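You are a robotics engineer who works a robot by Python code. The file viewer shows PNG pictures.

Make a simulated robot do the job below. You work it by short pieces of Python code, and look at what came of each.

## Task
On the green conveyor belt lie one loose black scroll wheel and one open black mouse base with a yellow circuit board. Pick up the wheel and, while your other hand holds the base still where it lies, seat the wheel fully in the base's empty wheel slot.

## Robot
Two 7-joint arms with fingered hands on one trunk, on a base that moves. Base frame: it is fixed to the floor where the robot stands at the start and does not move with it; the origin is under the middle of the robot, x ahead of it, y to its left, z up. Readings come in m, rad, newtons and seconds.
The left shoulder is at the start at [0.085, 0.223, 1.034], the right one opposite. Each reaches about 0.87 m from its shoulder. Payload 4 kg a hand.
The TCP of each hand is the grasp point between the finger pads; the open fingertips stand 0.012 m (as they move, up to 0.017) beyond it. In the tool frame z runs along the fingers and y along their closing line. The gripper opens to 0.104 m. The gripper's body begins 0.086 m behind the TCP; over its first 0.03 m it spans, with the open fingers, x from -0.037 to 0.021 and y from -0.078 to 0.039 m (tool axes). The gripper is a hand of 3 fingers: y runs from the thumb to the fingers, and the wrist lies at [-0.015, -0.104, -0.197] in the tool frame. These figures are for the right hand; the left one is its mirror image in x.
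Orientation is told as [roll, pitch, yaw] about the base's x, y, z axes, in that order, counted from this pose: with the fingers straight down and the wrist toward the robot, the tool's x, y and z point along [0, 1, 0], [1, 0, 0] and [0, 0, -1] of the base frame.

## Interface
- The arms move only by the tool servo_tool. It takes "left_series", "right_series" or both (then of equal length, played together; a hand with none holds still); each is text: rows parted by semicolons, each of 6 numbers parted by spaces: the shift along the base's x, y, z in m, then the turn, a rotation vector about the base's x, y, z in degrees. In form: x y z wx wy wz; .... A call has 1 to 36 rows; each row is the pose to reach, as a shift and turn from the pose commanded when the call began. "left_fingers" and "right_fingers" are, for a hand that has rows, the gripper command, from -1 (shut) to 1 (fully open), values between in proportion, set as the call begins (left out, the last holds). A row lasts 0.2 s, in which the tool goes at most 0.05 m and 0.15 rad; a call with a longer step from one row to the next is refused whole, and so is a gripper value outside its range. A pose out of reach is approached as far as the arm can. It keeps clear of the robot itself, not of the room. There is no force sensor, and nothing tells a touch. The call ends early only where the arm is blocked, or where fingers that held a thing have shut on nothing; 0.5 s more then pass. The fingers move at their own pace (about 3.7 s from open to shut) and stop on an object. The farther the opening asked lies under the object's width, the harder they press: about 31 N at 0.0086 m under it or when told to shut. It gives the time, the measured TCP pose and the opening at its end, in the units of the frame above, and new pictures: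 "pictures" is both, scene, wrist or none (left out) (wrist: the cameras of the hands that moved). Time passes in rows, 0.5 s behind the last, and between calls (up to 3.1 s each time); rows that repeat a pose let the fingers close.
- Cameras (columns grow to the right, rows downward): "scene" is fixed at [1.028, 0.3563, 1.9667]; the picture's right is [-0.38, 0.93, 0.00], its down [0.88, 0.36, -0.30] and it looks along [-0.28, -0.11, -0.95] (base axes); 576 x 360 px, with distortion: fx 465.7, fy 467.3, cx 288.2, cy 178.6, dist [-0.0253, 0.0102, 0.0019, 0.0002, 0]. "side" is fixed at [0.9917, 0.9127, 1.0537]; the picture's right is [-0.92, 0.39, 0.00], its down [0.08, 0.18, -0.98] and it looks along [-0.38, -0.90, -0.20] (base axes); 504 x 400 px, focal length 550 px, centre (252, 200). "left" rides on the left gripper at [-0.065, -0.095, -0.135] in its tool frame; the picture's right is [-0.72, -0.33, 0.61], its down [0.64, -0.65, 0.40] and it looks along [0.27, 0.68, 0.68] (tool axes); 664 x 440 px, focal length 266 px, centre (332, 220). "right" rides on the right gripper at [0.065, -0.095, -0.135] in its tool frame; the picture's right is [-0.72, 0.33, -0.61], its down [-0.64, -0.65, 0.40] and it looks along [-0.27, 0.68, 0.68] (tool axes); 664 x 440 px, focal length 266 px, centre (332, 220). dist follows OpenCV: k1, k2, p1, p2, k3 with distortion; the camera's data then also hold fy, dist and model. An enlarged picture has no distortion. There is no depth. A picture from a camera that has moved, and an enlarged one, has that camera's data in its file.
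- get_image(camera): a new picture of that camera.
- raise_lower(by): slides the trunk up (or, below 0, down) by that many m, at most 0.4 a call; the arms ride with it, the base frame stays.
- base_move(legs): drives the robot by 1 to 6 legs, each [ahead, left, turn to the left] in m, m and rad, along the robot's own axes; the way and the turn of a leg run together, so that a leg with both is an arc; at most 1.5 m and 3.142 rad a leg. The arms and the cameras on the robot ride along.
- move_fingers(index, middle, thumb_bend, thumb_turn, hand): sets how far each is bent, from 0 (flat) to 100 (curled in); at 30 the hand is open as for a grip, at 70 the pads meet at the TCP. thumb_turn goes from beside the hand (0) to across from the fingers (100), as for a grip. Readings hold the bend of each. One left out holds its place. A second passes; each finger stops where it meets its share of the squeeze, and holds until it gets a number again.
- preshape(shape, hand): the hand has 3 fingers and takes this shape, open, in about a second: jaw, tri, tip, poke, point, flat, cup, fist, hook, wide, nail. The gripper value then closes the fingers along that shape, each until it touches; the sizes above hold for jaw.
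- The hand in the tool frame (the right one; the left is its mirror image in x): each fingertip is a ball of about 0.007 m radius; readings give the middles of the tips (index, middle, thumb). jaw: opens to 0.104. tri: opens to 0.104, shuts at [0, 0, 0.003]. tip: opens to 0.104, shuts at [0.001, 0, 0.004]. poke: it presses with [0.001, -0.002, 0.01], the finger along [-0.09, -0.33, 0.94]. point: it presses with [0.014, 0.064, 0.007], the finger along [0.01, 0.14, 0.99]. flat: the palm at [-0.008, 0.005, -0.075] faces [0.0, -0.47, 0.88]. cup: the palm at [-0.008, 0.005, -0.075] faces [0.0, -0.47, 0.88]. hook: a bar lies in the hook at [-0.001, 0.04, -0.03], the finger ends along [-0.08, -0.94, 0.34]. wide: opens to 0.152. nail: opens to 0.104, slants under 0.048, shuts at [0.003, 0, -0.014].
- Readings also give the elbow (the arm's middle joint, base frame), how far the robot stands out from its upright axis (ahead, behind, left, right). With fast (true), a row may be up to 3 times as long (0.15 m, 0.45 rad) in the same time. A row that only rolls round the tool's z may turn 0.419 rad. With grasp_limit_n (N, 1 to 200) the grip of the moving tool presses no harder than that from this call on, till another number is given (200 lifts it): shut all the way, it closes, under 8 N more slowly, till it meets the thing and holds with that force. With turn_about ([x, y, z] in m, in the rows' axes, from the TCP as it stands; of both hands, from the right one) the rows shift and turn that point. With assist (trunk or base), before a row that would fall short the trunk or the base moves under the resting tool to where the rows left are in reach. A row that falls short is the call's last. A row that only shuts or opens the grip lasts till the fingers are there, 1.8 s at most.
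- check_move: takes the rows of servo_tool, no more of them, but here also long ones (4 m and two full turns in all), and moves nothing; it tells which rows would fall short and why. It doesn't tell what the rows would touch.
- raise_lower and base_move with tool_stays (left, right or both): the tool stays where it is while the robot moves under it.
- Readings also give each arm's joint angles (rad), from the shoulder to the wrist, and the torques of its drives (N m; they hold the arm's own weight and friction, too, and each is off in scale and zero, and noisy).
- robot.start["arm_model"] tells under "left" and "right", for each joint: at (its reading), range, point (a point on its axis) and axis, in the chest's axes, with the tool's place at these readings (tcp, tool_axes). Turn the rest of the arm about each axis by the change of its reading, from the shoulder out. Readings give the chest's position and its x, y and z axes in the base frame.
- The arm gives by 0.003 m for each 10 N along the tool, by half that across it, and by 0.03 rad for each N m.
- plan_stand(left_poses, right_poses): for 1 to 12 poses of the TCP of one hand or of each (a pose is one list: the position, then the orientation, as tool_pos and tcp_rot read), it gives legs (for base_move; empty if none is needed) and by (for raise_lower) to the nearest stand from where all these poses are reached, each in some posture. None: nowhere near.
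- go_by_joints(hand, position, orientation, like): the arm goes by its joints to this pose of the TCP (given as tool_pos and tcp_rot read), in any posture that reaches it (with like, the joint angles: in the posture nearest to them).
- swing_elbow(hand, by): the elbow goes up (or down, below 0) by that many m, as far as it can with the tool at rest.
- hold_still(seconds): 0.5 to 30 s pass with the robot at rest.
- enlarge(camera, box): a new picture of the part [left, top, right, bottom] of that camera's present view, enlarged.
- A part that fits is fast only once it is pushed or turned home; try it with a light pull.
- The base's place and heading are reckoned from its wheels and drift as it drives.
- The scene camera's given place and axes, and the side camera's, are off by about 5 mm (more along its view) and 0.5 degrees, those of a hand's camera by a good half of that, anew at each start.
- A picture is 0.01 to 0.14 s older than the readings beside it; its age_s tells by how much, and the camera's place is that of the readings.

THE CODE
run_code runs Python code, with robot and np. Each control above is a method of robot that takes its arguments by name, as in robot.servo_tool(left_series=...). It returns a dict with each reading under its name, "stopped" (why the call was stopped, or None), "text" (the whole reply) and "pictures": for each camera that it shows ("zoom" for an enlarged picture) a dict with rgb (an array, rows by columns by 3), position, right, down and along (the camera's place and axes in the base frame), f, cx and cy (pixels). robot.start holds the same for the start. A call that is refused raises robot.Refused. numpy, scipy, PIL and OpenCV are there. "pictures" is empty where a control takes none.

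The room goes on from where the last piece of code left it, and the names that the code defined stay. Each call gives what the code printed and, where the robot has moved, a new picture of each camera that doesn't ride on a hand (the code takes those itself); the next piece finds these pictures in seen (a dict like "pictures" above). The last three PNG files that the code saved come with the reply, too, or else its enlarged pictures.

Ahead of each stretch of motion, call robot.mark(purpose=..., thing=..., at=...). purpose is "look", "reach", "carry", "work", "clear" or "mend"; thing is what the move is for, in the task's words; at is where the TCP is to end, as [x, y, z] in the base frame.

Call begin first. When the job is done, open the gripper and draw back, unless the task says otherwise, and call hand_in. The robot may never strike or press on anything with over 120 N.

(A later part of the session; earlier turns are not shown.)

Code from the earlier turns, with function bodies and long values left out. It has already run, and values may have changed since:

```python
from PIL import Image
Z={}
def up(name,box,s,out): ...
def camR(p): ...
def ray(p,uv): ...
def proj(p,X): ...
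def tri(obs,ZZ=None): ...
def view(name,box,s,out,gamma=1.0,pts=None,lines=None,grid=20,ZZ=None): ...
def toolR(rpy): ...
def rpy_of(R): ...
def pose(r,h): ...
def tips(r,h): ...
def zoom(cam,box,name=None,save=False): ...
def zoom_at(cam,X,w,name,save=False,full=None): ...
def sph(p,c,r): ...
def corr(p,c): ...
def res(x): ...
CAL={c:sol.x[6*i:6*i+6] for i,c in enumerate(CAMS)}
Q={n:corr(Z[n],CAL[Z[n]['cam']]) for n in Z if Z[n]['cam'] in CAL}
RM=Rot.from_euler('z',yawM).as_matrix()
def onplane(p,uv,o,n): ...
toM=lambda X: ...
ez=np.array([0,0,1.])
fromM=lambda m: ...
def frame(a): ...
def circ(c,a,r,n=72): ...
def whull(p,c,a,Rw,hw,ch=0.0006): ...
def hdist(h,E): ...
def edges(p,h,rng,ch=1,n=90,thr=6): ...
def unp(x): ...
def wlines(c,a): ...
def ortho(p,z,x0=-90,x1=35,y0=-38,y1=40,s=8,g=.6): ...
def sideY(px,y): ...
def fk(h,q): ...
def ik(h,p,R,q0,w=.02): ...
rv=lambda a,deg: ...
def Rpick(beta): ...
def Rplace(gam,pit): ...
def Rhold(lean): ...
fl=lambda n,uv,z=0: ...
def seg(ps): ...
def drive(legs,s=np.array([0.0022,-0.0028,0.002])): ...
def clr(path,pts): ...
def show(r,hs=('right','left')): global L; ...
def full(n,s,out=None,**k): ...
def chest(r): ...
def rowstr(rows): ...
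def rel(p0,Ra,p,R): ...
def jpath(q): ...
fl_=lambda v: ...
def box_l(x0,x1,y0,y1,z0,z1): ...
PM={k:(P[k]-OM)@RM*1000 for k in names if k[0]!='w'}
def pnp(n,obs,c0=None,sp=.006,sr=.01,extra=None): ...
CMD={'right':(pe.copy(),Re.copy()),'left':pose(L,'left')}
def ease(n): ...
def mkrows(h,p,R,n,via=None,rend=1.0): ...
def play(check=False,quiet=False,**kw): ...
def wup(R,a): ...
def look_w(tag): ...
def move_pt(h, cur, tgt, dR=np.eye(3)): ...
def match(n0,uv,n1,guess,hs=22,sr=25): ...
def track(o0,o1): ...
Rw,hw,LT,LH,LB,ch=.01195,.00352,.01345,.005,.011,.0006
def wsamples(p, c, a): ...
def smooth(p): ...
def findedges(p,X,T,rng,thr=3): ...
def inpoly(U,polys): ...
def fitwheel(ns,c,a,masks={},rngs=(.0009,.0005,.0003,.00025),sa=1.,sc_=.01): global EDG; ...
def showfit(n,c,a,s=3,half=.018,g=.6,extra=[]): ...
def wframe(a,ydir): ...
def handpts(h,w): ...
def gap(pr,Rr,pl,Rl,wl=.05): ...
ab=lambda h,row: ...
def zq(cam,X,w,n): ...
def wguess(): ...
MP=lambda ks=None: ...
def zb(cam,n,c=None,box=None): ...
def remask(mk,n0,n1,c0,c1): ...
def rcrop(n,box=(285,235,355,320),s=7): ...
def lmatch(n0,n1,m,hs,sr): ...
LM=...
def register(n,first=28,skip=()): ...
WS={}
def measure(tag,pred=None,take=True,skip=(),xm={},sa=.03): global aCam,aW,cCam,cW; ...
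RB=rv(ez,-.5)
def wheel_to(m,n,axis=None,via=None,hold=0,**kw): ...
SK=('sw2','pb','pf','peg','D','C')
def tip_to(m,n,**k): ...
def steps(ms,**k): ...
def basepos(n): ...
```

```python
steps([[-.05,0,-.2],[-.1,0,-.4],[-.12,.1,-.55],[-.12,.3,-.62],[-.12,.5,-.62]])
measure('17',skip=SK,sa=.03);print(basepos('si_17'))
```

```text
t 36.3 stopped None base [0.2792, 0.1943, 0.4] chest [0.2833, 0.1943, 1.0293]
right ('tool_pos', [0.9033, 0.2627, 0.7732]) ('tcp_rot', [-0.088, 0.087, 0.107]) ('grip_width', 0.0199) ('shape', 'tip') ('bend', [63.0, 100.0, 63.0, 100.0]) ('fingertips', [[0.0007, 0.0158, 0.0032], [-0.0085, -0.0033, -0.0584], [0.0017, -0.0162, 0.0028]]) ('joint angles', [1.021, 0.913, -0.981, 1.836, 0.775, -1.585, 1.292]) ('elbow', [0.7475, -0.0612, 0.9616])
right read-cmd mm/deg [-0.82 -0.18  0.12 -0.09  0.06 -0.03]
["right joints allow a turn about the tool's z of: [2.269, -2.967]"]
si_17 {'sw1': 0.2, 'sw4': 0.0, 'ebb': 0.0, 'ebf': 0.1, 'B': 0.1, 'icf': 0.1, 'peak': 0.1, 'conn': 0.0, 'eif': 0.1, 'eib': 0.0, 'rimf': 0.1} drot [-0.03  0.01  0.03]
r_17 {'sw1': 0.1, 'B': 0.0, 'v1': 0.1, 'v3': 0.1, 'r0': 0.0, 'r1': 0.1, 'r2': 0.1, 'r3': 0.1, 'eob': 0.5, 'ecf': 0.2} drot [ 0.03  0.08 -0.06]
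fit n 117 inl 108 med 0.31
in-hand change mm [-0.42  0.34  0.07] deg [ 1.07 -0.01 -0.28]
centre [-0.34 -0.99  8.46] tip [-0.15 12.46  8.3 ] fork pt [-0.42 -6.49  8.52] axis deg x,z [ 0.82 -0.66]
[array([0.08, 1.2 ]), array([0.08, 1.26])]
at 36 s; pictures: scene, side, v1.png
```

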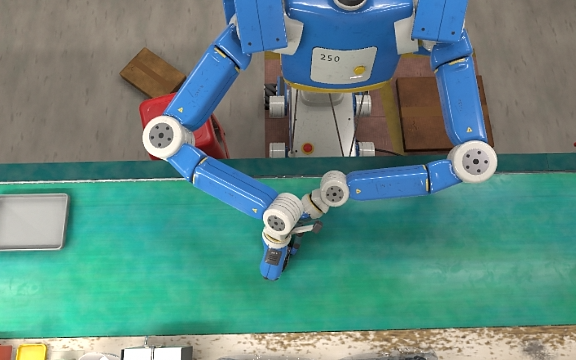

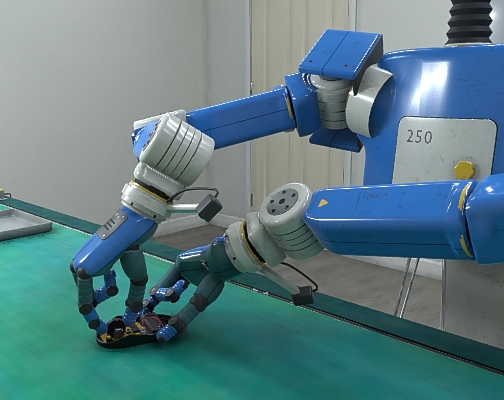

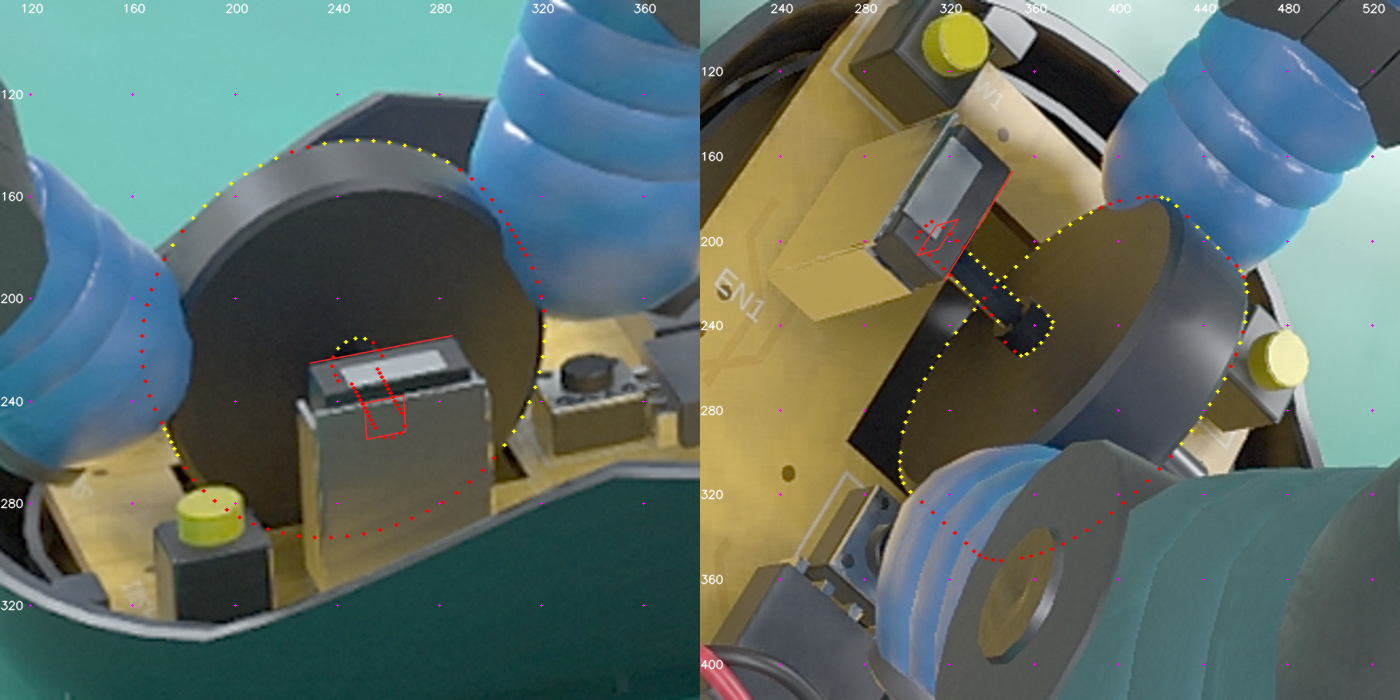

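```python
steps([[.1,.3,.05],[.2,.8,.1],[.22,1.4,.1],[.22,2.,.1],[.22,2.3,.1]])
measure('18',skip=SK,sa=.03);print(basepos('si_18'))
```

```text
t 37.6 stopped None base [0.2792, 0.1943, 0.4] chest [0.2833, 0.1943, 1.0293]
right ('tool_pos', [0.9035, 0.265, 0.7742]) ('tcp_rot', [-0.088, 0.087, 0.107]) ('grip_width', 0.0195) ('shape', 'tip') ('bend', [63.0, 100.0, 63.0, 100.0]) ('fingertips', [[0.0007, 0.0158, 0.0032], [-0.0085, -0.0033, -0.0584], [0.001, -0.0174, 0.0021]]) ('joint angles', [1.026, 0.904, -0.983, 1.827, 0.773, -1.588, 1.292]) ('elbow', [0.7495, -0.0556, 0.9599])
right read-cmd mm/deg [-0.7  -0.19  1.02 -0.09  0.06 -0.03]
["right joints allow a turn about the tool's z of: [2.269, -2.967]"]
si_18 {'sw1': 0.2, 'sw4': 0.1, 'ebb': 0.1, 'ebf': 0.3, 'B': 0.2, 'icf': 0.6, 'peak': 0.4, 'conn': 0.1, 'eif': 0.3, 'eib': 0.2, 'rimf': 0.1} drot [ 0.01 -0.   -0.01]
r_18 {'sw1': 0.2, 'B': 0.4, 'v1': 3.9, 'v3': 0.2, 'r0': 0.2, 'r1': 0.1, 'r2': 0.1, 'r3': 0.2, 'eob': 0.3, 'ecf': 0.4} drot [-0.05  0.41 -0.4 ]
fit n 95 inl 92 med 0.3
in-hand change mm [-0.26 -0.29  0.1 ] deg [-1.41  0.   -0.67]
centre [0.12 1.47 8.6 ] tip [ 0.08 14.91  8.28] fork pt [ 0.14 -4.03  8.73] axis deg x,z [-0.2  -1.39]
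[array([0.09, 1.26]), array([0.11, 1.3 ])]
at 38 s; pictures: scene, side, v1.png
```

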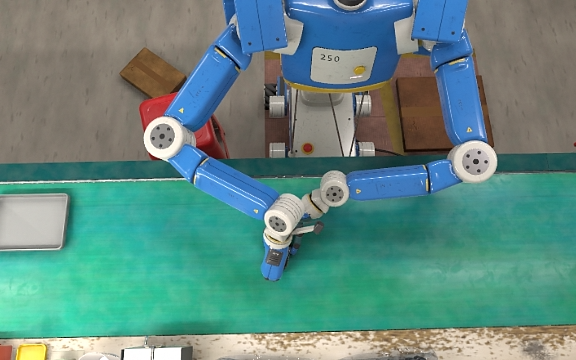

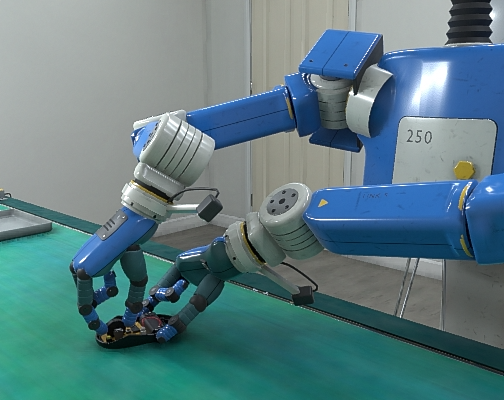

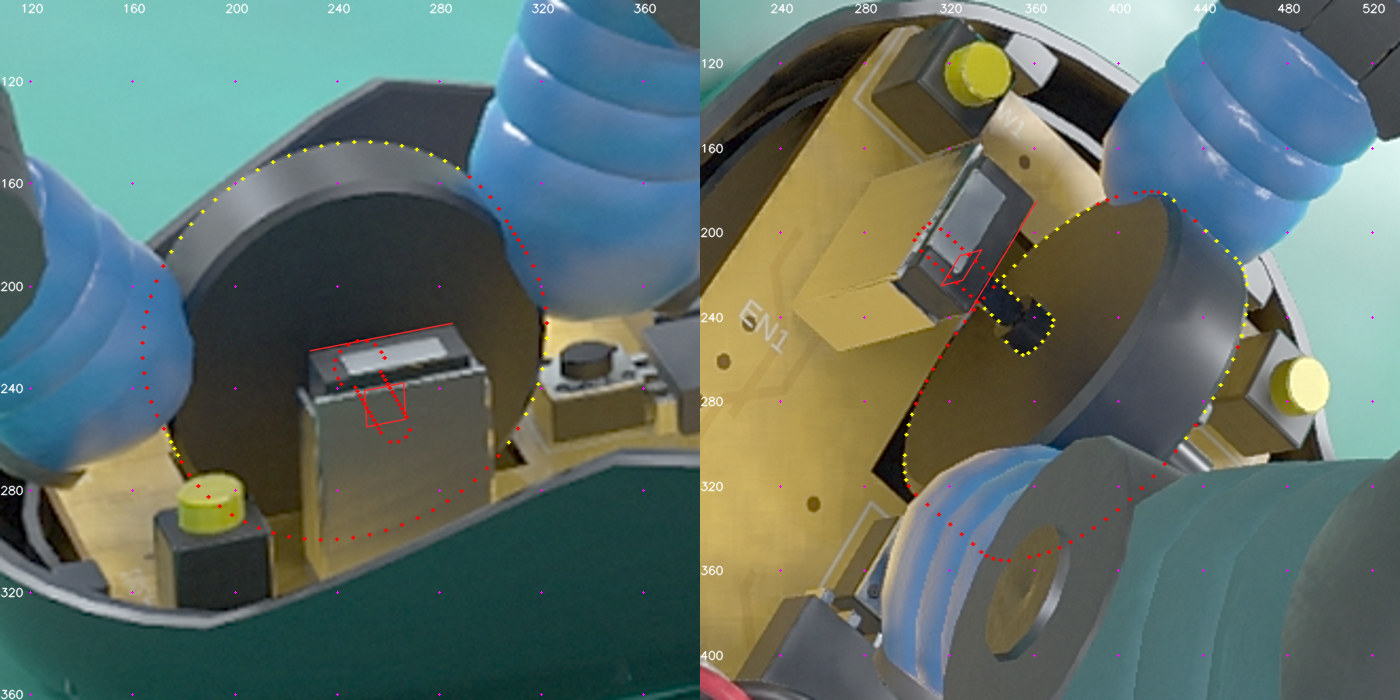

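```python
LM['right'].pop('v1');LM['right']['sw2']=16
steps([[0,.25,-.05],[0,.55,-.1],[0,.7,-.1]])
measure('19',skip=('pb','pf','peg','D','C'),sa=.03);print(basepos('si_19'))
Image.fromarray(np.hstack([rcrop(n) for n in('r_17','r_18','r_19')])).save('v2.png')
zq('left',fromM([0,4,10]),90,'l_19');full('l_19',2,'v3',gamma=.6);
```

```text
t 38.3 stopped None base [0.2792, 0.1943, 0.4] chest [0.2833, 0.1943, 1.0293]
right ('tool_pos', [0.9033, 0.2653, 0.7737]) ('tcp_rot', [-0.088, 0.087, 0.107]) ('grip_width', 0.0195) ('shape', 'tip') ('bend', [63.0, 100.0, 63.0, 100.0]) ('fingertips', [[0.0007, 0.0158, 0.0032], [-0.0085, -0.0033, -0.0584], [0.001, -0.0174, 0.0021]]) ('joint angles', [1.025, 0.902, -0.983, 1.827, 0.773, -1.588, 1.293]) ('elbow', [0.7495, -0.0556, 0.9599])
right read-cmd mm/deg [-0.86 -0.59  0.62 -0.09  0.06 -0.03]
["right joints allow a turn about the tool's z of: [2.269, -2.967]"]
si_19 {'sw1': 0.4, 'sw2': 4.6, 'ebb': 0.1, 'ebf': 0.1, 'B': 0.2, 'icf': 0.9, 'peak': 0.8, 'conn': 0.1, 'eif': 0.2, 'eib': 0.1, 'rimf': 0.3} drot [-0.27 -0.12 -0.13]
r_19 {'sw1': 0.4, 'B': 0.1, 'v3': 0.1, 'r0': 0.0, 'r1': 0.1, 'r2': 0.1, 'r3': 0.1, 'eob': 0.5, 'ecf': 0.3, 'sw2': 0.2} drot [ 0.   -0.4   0.02]
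fit n 85 inl 79 med 0.35
in-hand change mm [ 0.07 -0.1   0.14] deg [-0.25  0.01  0.83]
centre [-0.13  1.6   8.67] tip [-0.24 15.05  8.53] fork pt [-0.09 -3.9   8.72] axis deg x,z [-0.45 -0.58]
[array([0.04, 1.45]), array([0.04, 1.32])]
at 38 s; pictures: scene, side, v1.png, v2.png, v3.png
```

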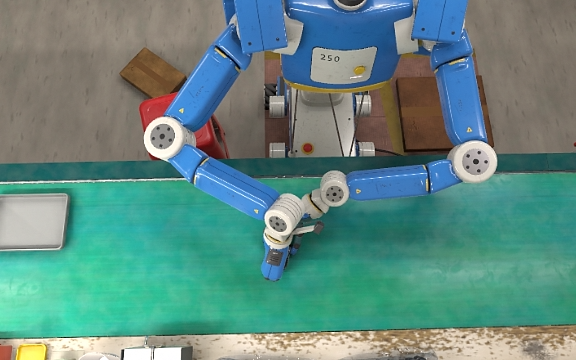

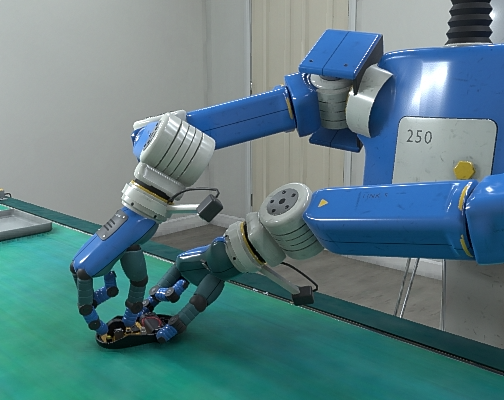

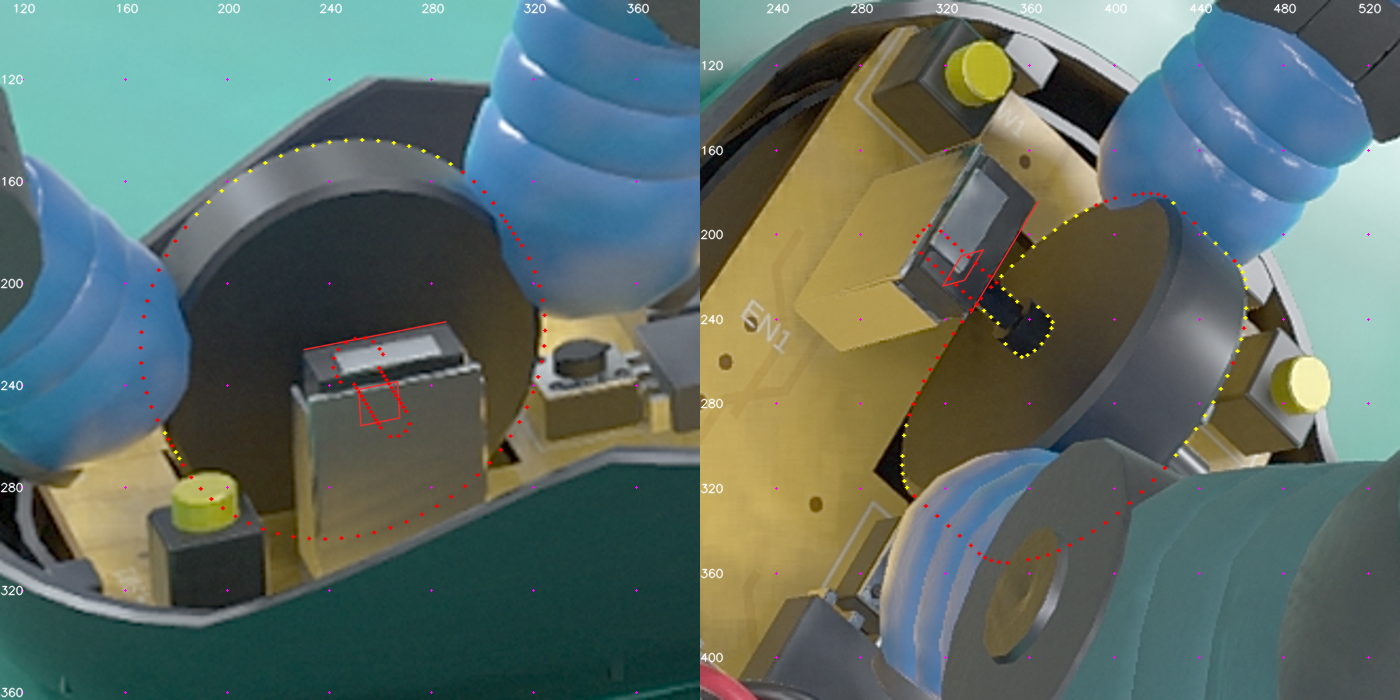

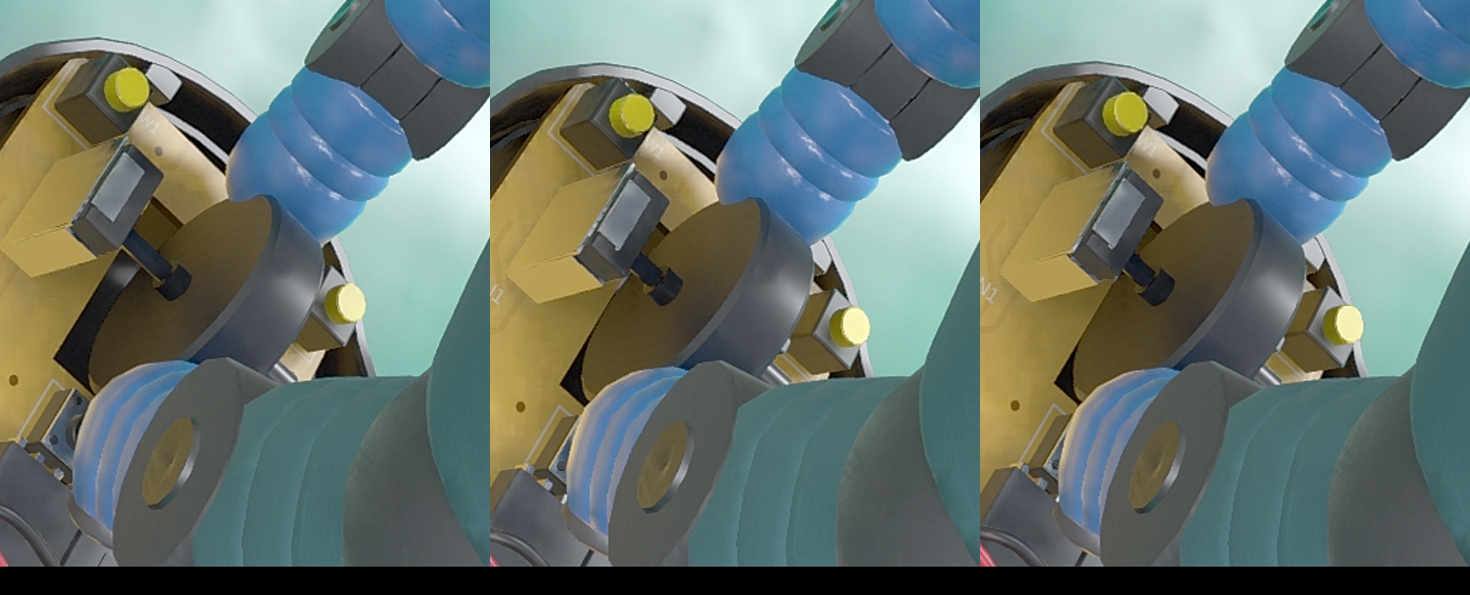

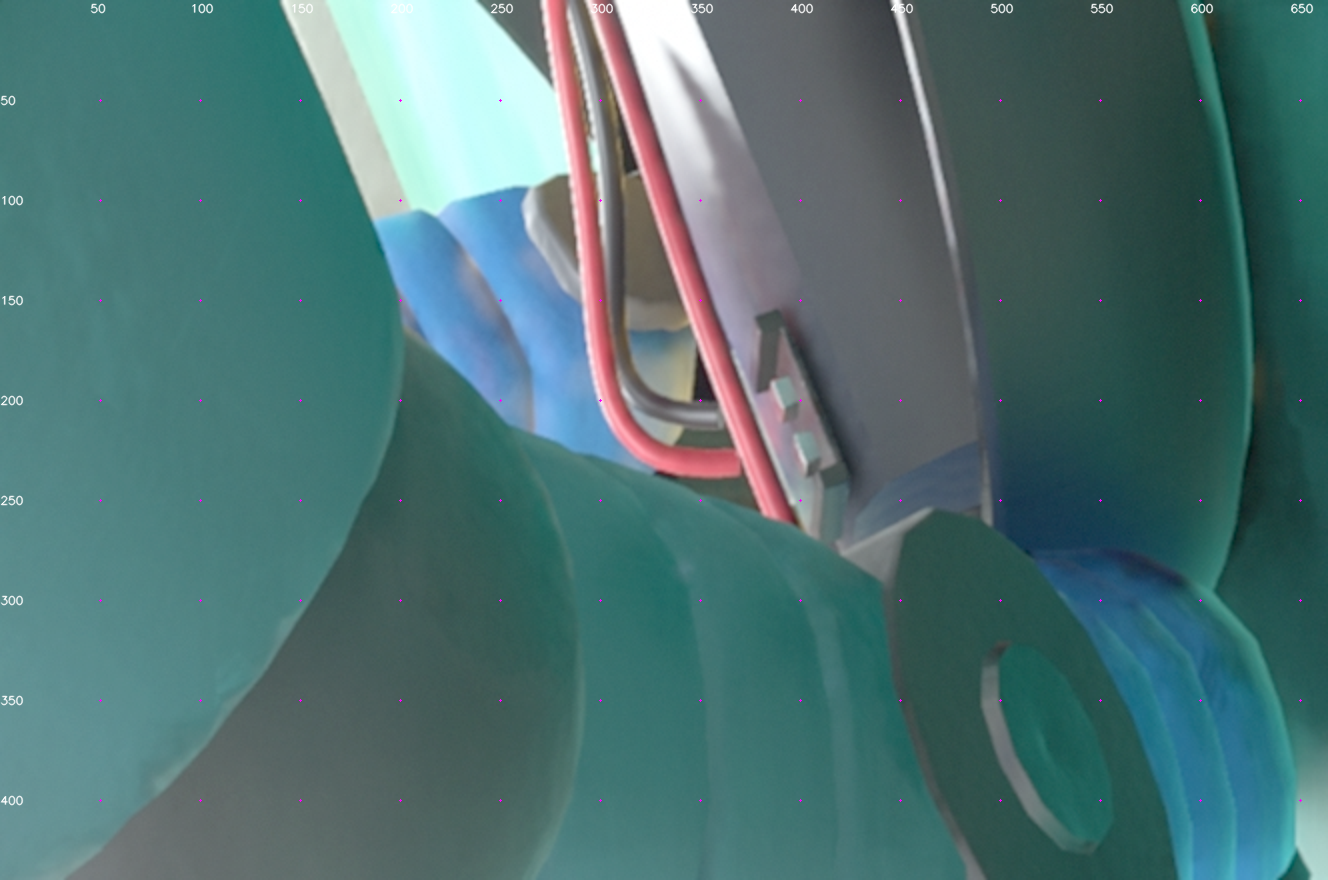

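```python
LM['side'].pop('sw2')
steps([[0,.3,-.05],[0,.7,-.1],[0,1.,-.1]])
SK=('pb','pf','peg','D','C')
measure('20',skip=SK,sa=.03);print(basepos('si_20'))
Image.fromarray(np.hstack([rcrop(n) for n in('r_18','r_19','r_20')])).save('v2.png')
```

```text
t 39.3 stopped None base [0.2792, 0.1943, 0.4] chest [0.2832, 0.1942, 1.0293]
right ('tool_pos', [0.9045, 0.2667, 0.7728]) ('tcp_rot', [-0.088, 0.088, 0.107]) ('grip_width', 0.0194) ('shape', 'tip') ('bend', [63.0, 100.0, 63.0, 100.0]) ('fingertips', [[0.0007, 0.0158, 0.0032], [-0.0085, -0.0033, -0.0584], [0.001, -0.0174, 0.0021]]) ('joint angles', [1.026, 0.899, -0.984, 1.824, 0.773, -1.59, 1.292]) ('elbow', [0.7506, -0.053, 0.9629])
right read-cmd mm/deg [ 0.4  -0.19 -0.18 -0.09  0.12 -0.03]
["right joints allow a turn about the tool's z of: [2.269, -2.967]"]
si_20 {'sw1': 0.1, 'ebb': 0.1, 'ebf': 0.3, 'B': 0.3, 'icf': 0.3, 'peak': 0.1, 'conn': 0.1, 'eif': 0.2, 'eib': 0.2, 'rimf': 0.6} drot [0.12 0.05 0.01]
r_20 {'sw1': 0.6, 'B': 0.1, 'v3': 0.1, 'r0': 0.0, 'r1': 0.1, 'r2': 0.1, 'r3': 0.1, 'eob': 0.4, 'ecf': 0.3, 'sw2': 0.2} drot [-0.24 -0.26  0.04]
fit n 91 inl 88 med 0.23
in-hand change mm [-0.08 -0.4  -0.3 ] deg [-0.84 -0.01  0.22]
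centre [0.18 1.49 8.44] tip [-0.12 14.94  8.3 ] fork pt [ 0.31 -4.01  8.5 ] axis deg x,z [-1.31 -0.63]
[array([-0.18,  2.26]), array([-0.15,  2.17])]
at 39 s; pictures: scene, side, v1.png, v2.png
```

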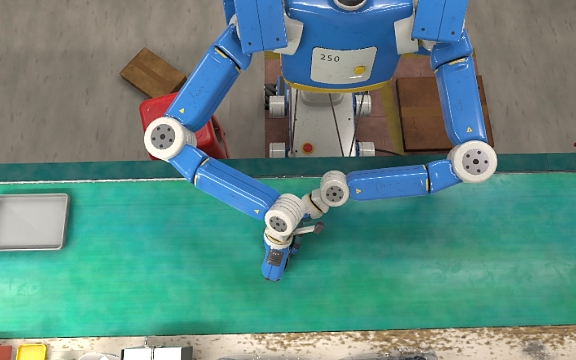

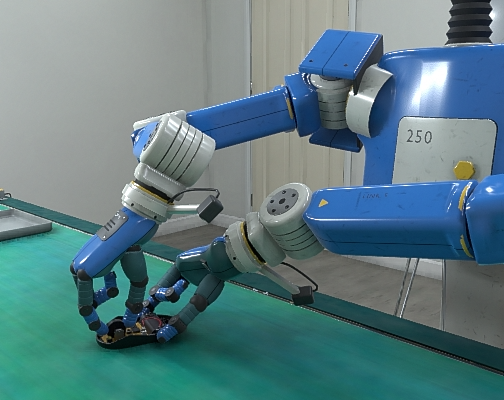

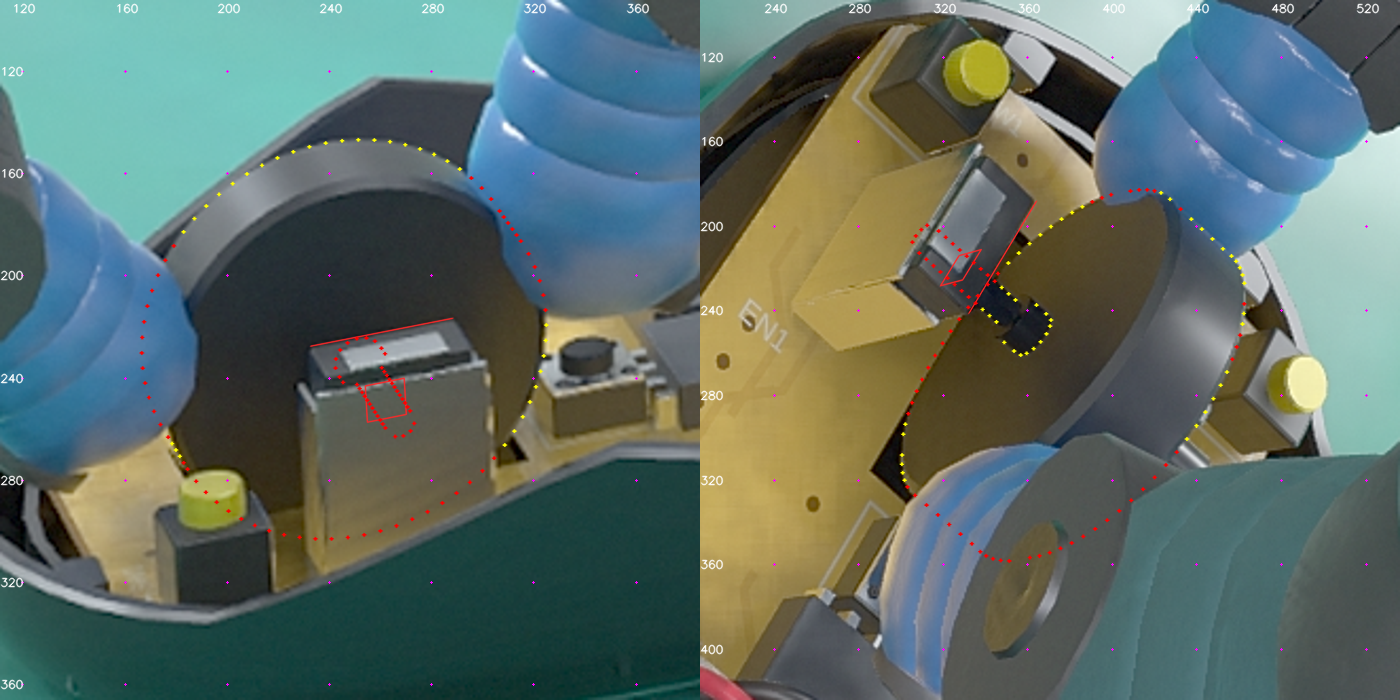

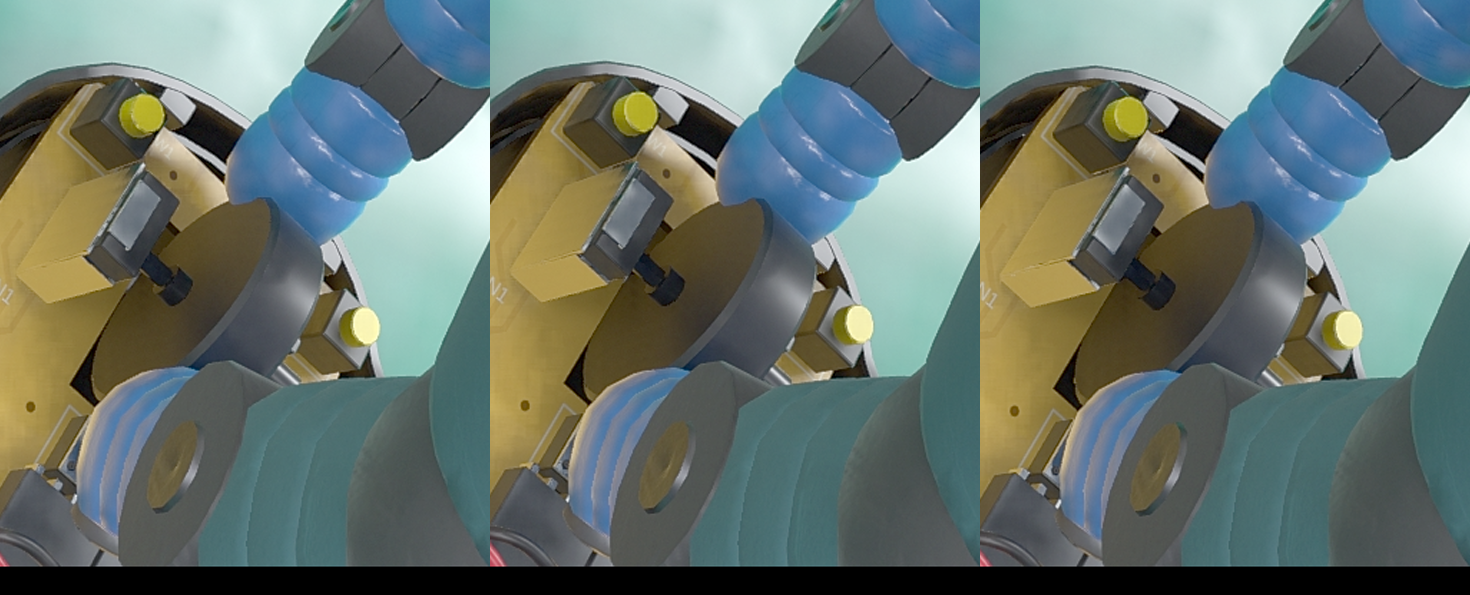

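```python
robot.mark(purpose='work',thing='scroll wheel',at=fl_(CMD['right'][0]+ez*.001))
steps([[0,-.1,.4],[0,-.2,.9],[0,-.2,1.2]])
measure('21',skip=SK,sa=.05);print(basepos('si_21'))
```

```text
t 39.9 stopped None base [0.2792, 0.1943, 0.4] chest [0.2833, 0.1943, 1.0293]
right ('tool_pos', [0.9044, 0.2671, 0.7754]) ('tcp_rot', [-0.088, 0.087, 0.107]) ('grip_width', 0.0192) ('shape', 'tip') ('bend', [63.0, 100.0, 63.0, 100.0]) ('fingertips', [[0.0001, 0.0163, 0.0035], [-0.0085, -0.0033, -0.0584], [0.0, -0.0164, 0.0033]]) ('joint angles', [1.028, 0.901, -0.983, 1.826, 0.775, -1.592, 1.292]) ('elbow', [0.7506, -0.053, 0.9629])
right read-cmd mm/deg [ 0.29  0.41  1.22 -0.09  0.06 -0.03]
["right joints allow a turn about the tool's z of: [2.269, -2.967]"]
si_21 {'sw1': 0.3, 'sw4': 0.1, 'ebb': 0.1, 'ebf': 0.2, 'B': 0.3, 'icf': 0.5, 'peak': 0.1, 'conn': 0.2, 'eif': 0.4, 'eib': 0.3, 'rimf': 0.6} drot [-0.02 -0.02 -0.07]
r_21 {'sw1': 0.6, 'B': 0.1, 'v3': 0.1, 'r0': 0.1, 'r1': 0.1, 'r2': 0.1, 'r3': 0.2, 'eob': 0.8, 'ecf': 0.3, 'sw2': 0.2} drot [-0.1   0.08  0.05]
fit n 90 inl 83 med 0.3
in-hand change mm [0.29 0.32 0.19] deg [ 0.33 -0.23 -4.61]
centre [0.   1.71 9.8 ] tip [-0.23 15.1   8.57] fork pt [ 0.09 -3.77 10.3 ] axis deg x,z [-0.98 -5.25]
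[array([-0.01,  2.64]), array([-0.01,  2.5 ])]
at 40 s; pictures: scene, side, v1.png
```

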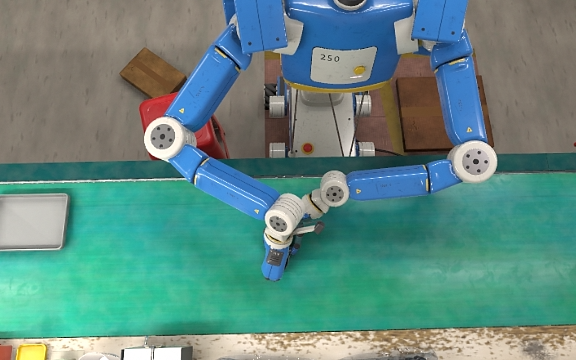

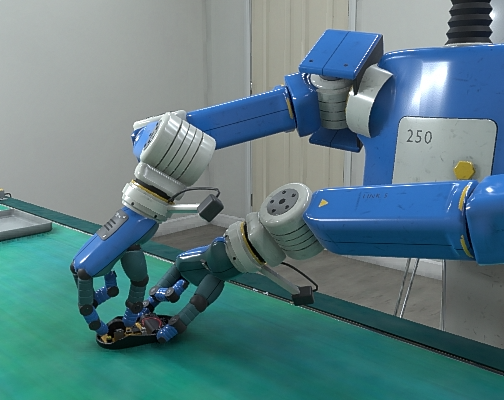

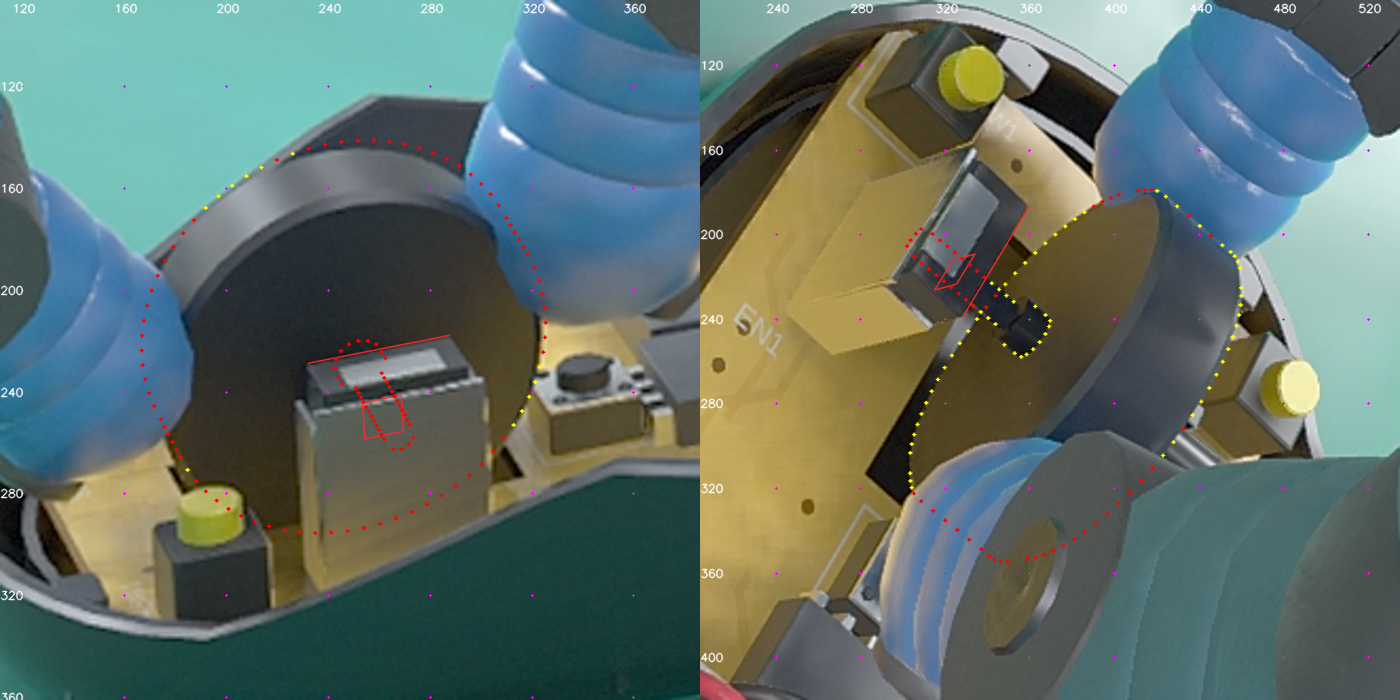

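```python
robot.mark(purpose='work',thing='scroll wheel',at=fl_(CMD['right'][0]-ez*.0012))
steps([[0,0,-.4],[0,0,-.9],[0,0,-1.2]])
q=Q['r_20'];cCam=(WS['20'][0]-q['position'])@camR(q);aCam=WS['20'][1]@camR(q)
measure('22',skip=SK,sa=.05);print(basepos('si_22'))
```

```text
t 40.8 stopped None base [0.2792, 0.1943, 0.4] chest [0.2833, 0.1943, 1.0293]
right ('tool_pos', [0.9053, 0.2667, 0.7736]) ('tcp_rot', [-0.088, 0.087, 0.107]) ('grip_width', 0.0192) ('shape', 'tip') ('bend', [63.0, 100.0, 63.0, 100.0]) ('fingertips', [[0.0001, 0.0163, 0.0035], [-0.0085, -0.0033, -0.0584], [0.0, -0.0164, 0.0033]]) ('joint angles', [1.026, 0.899, -0.983, 1.826, 0.773, -1.59, 1.292]) ('elbow', [0.7506, -0.053, 0.9629])
right read-cmd mm/deg [ 1.19  0.01  0.62 -0.09  0.06 -0.03]
["right joints allow a turn about the tool's z of: [2.269, -2.967]"]
si_22 {'sw1': 0.2, 'sw4': 0.1, 'ebb': 0.1, 'ebf': 0.4, 'B': 0.2, 'icf': 0.6, 'peak': 0.2, 'conn': 0.2, 'eif': 0.6, 'eib': 0.2, 'rimf': 0.5} drot [-0.02 -0.03  0.02]
r_22 {'sw1': 0.6, 'B': 0.1, 'v3': 0.0, 'r0': 0.0, 'r1': 0.1, 'r2': 0.1, 'r3': 0.1, 'eob': 0.8, 'ecf': 0.3, 'sw2': 0.2} drot [-0.02  0.01 -0.1 ]
fit n 104 inl 100 med 0.28
in-hand change mm [ 0.43  0.23 -0.04] deg [ 0.39 -0.07 -2.36]
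centre [0.19 1.54 9.  ] tip [-0.   14.97  8.29] fork pt [ 0.27 -3.95  9.3 ] axis deg x,z [-0.83 -3.05]
[array([-0.02,  2.81]), array([-0.01,  2.63])]
at 41 s; pictures: scene, side, v1.png
```

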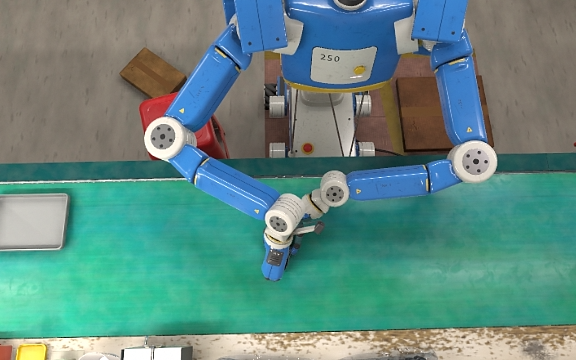

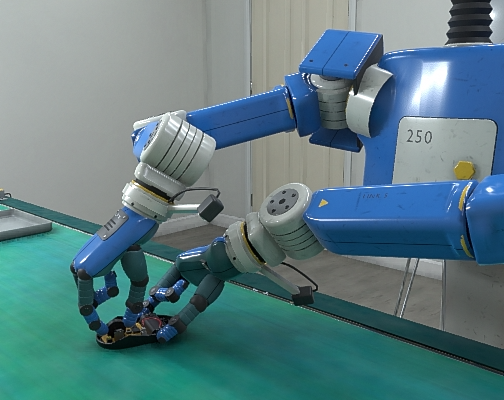

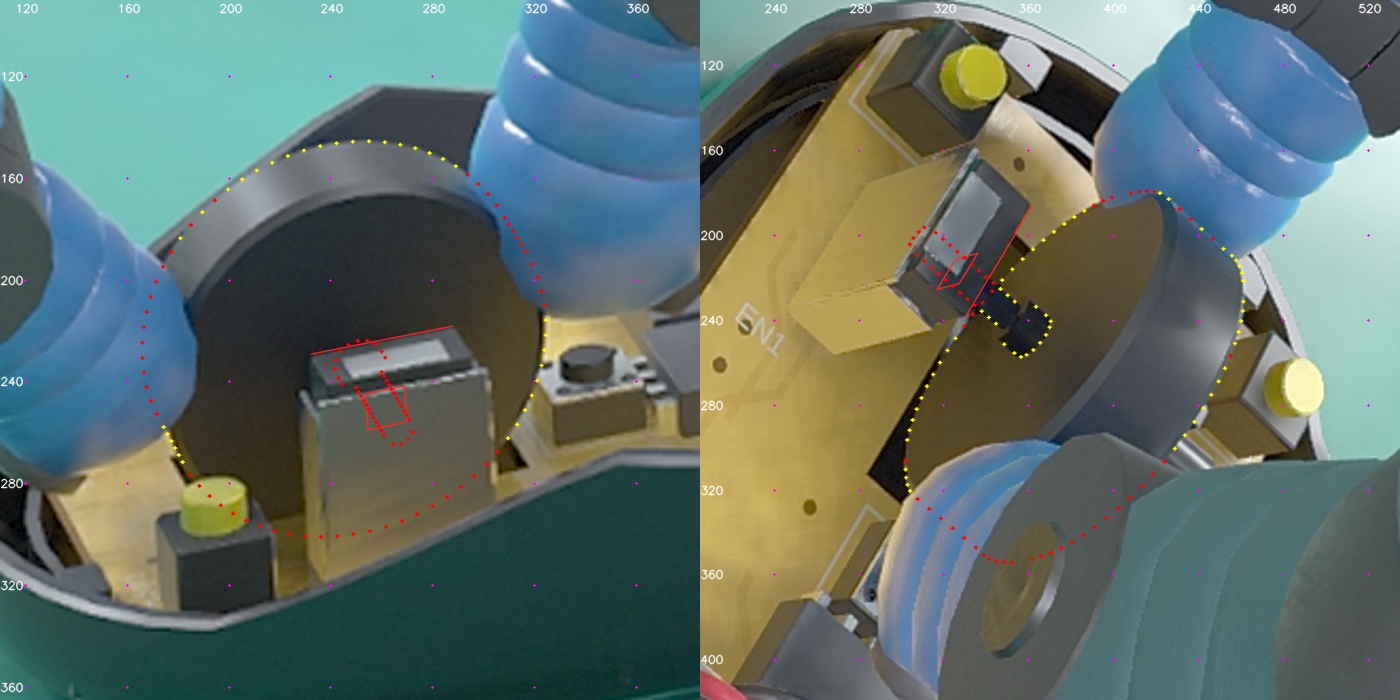

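```python
steps([[0,-.05,-.35],[0,-.1,-.6]])
measure('23',skip=SK,sa=.05);print(basepos('si_23'))
```

```text
t 41.6 stopped None base [0.2792, 0.1943, 0.4] chest [0.2832, 0.1943, 1.0293]
right ('tool_pos', [0.9033, 0.2675, 0.773]) ('tcp_rot', [-0.088, 0.087, 0.107]) ('grip_width', 0.0192) ('shape', 'tip') ('bend', [63.0, 100.0, 63.0, 100.0]) ('fingertips', [[0.0001, 0.0163, 0.0035], [-0.0085, -0.0033, -0.0584], [0.0, -0.0164, 0.0033]]) ('joint angles', [1.026, 0.899, -0.983, 1.826, 0.771, -1.59, 1.293]) ('elbow', [0.7518, -0.0534, 0.9573])
right read-cmd mm/deg [-0.82  0.91  0.62 -0.09  0.06 -0.03]
["right joints allow a turn about the tool's z of: [2.269, -2.967]"]
si_23 {'sw1': 0.1, 'ebb': 0.1, 'ebf': 0.3, 'B': 0.4, 'icf': 0.3, 'peak': 0.1, 'conn': 0.1, 'eif': 0.2, 'eib': 0.2, 'rimf': 0.2} drot [ 0.04 -0.   -0.07]
r_23 {'sw1': 0.5, 'B': 0.1, 'v3': 0.1, 'r0': 0.1, 'r1': 0.1, 'r2': 0.1, 'r3': 0.1, 'eob': 0.5, 'ecf': 0.2, 'sw2': 0.2} drot [ 0.06 -0.16 -0.02]
fit n 97 inl 93 med 0.23
in-hand change mm [0.05 0.14 0.01] deg [0.36 0.08 2.6 ]
centre [0.06 1.49 8.39] tip [-0.04 14.93  8.3 ] fork pt [ 0.11 -4.01  8.43] axis deg x,z [-0.44 -0.39]
[array([-0.1 ,  2.82]), array([-0.08,  2.59])]
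at 42 s; pictures: scene, side, v1.png
```

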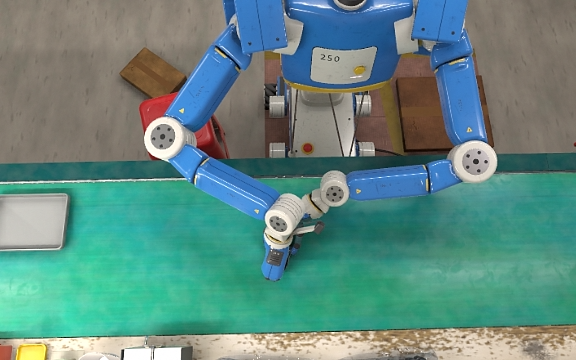

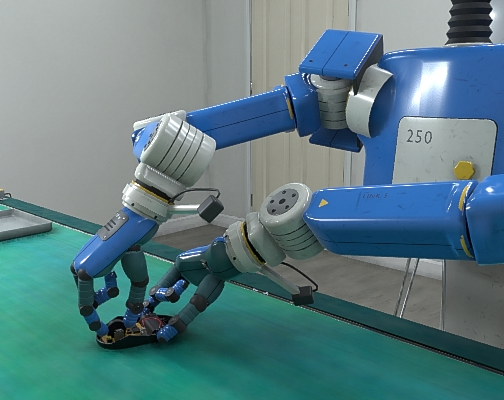

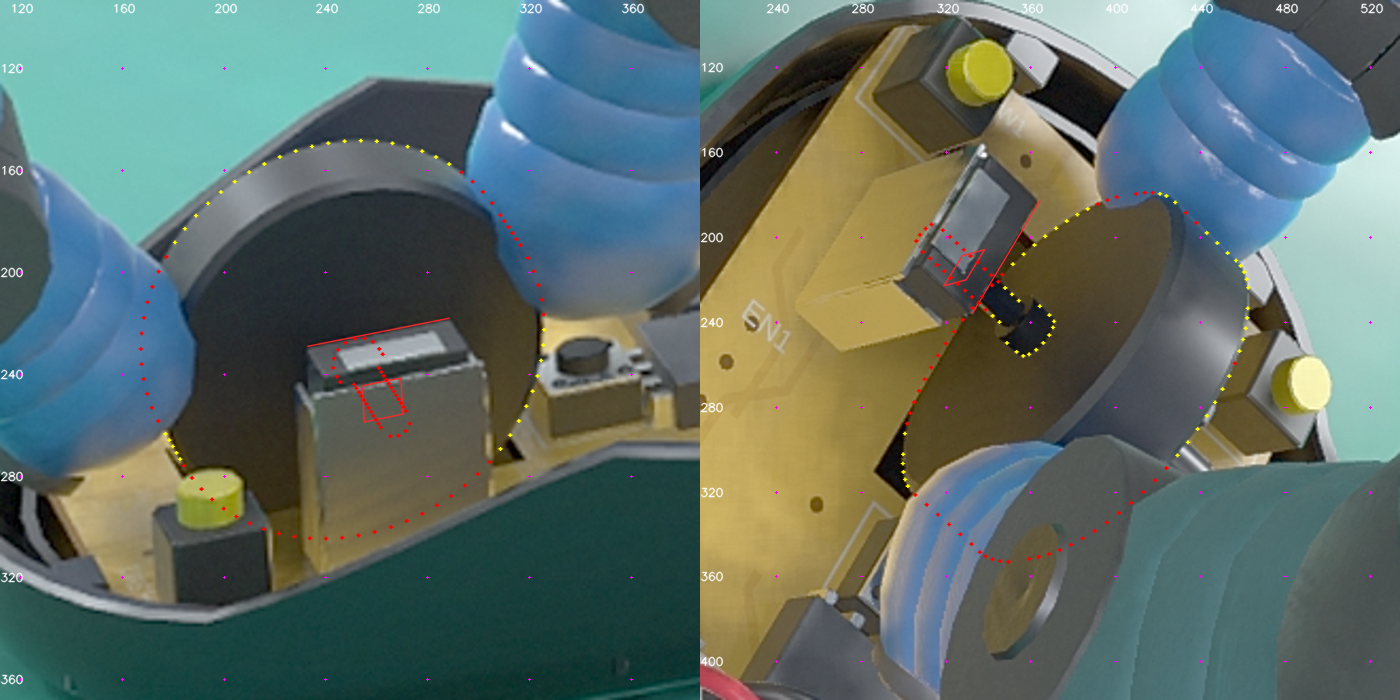

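```python
robot.mark(purpose='clear',thing='scroll wheel',at=fl_(CMD['right'][0]+[0,-.06,.12]))
r=play(right=np.zeros((1,6)),right_fingers=-.45)
measure('24',skip=SK,sa=.05);print(basepos('si_24'));full('si_24',2.5,'v2',gamma=.6);
```

```text
t 42.7 stopped None base [0.2792, 0.1943, 0.4] chest [0.2831, 0.1945, 1.0293]
right ('tool_pos', [0.904, 0.2684, 0.7719]) ('tcp_rot', [-0.088, 0.087, 0.107]) ('grip_width', 0.0292) ('shape', 'tip') ('bend', [59.0, 97.0, 59.0, 100.0]) ('fingertips', [[0.0003, 0.0211, 0.0044], [-0.0078, -0.0042, -0.0545], [-0.0002, -0.0223, 0.0025]]) ('joint angles', [1.026, 0.899, -0.983, 1.826, 0.771, -1.59, 1.293]) ('elbow', [0.7518, -0.0534, 0.9573])
right read-cmd mm/deg [-0.12  1.81 -0.48 -0.09  0.06 -0.03]
["right joints allow a turn about the tool's z of: [2.269, -2.967]"]
si_24 {'sw1': 0.2, 'ebb': 0.3, 'ebf': 0.2, 'B': 0.3, 'icf': 0.6, 'peak': 0.2, 'conn': 0.1, 'eif': 0.3, 'eib': 0.2, 'rimf': 0.5} drot [0.11 0.08 0.22]
r_24 {'B': 0.0, 'v3': 0.0, 'r0': 0.1, 'r1': 0.1, 'r2': 0.1, 'r3': 0.1, 'eob': 0.5, 'ecf': 0.4, 'sw2': 0.0} drot [0.17 0.14 0.2 ]
fit n 39 inl 32 med 0.38
in-hand change mm [0.05 0.87 0.64] deg [ 0.14 -0.02  1.86]
centre [-0.34  3.81  9.05] tip [-0.45 17.25  9.42] fork pt [-0.3  -1.69  8.89] axis deg x,z [-0.46  1.61]
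[array([-0.05,  2.2 ]), array([-0.04,  2.16])]
at 43 s; pictures: scene, side, v1.png, v2.png
```

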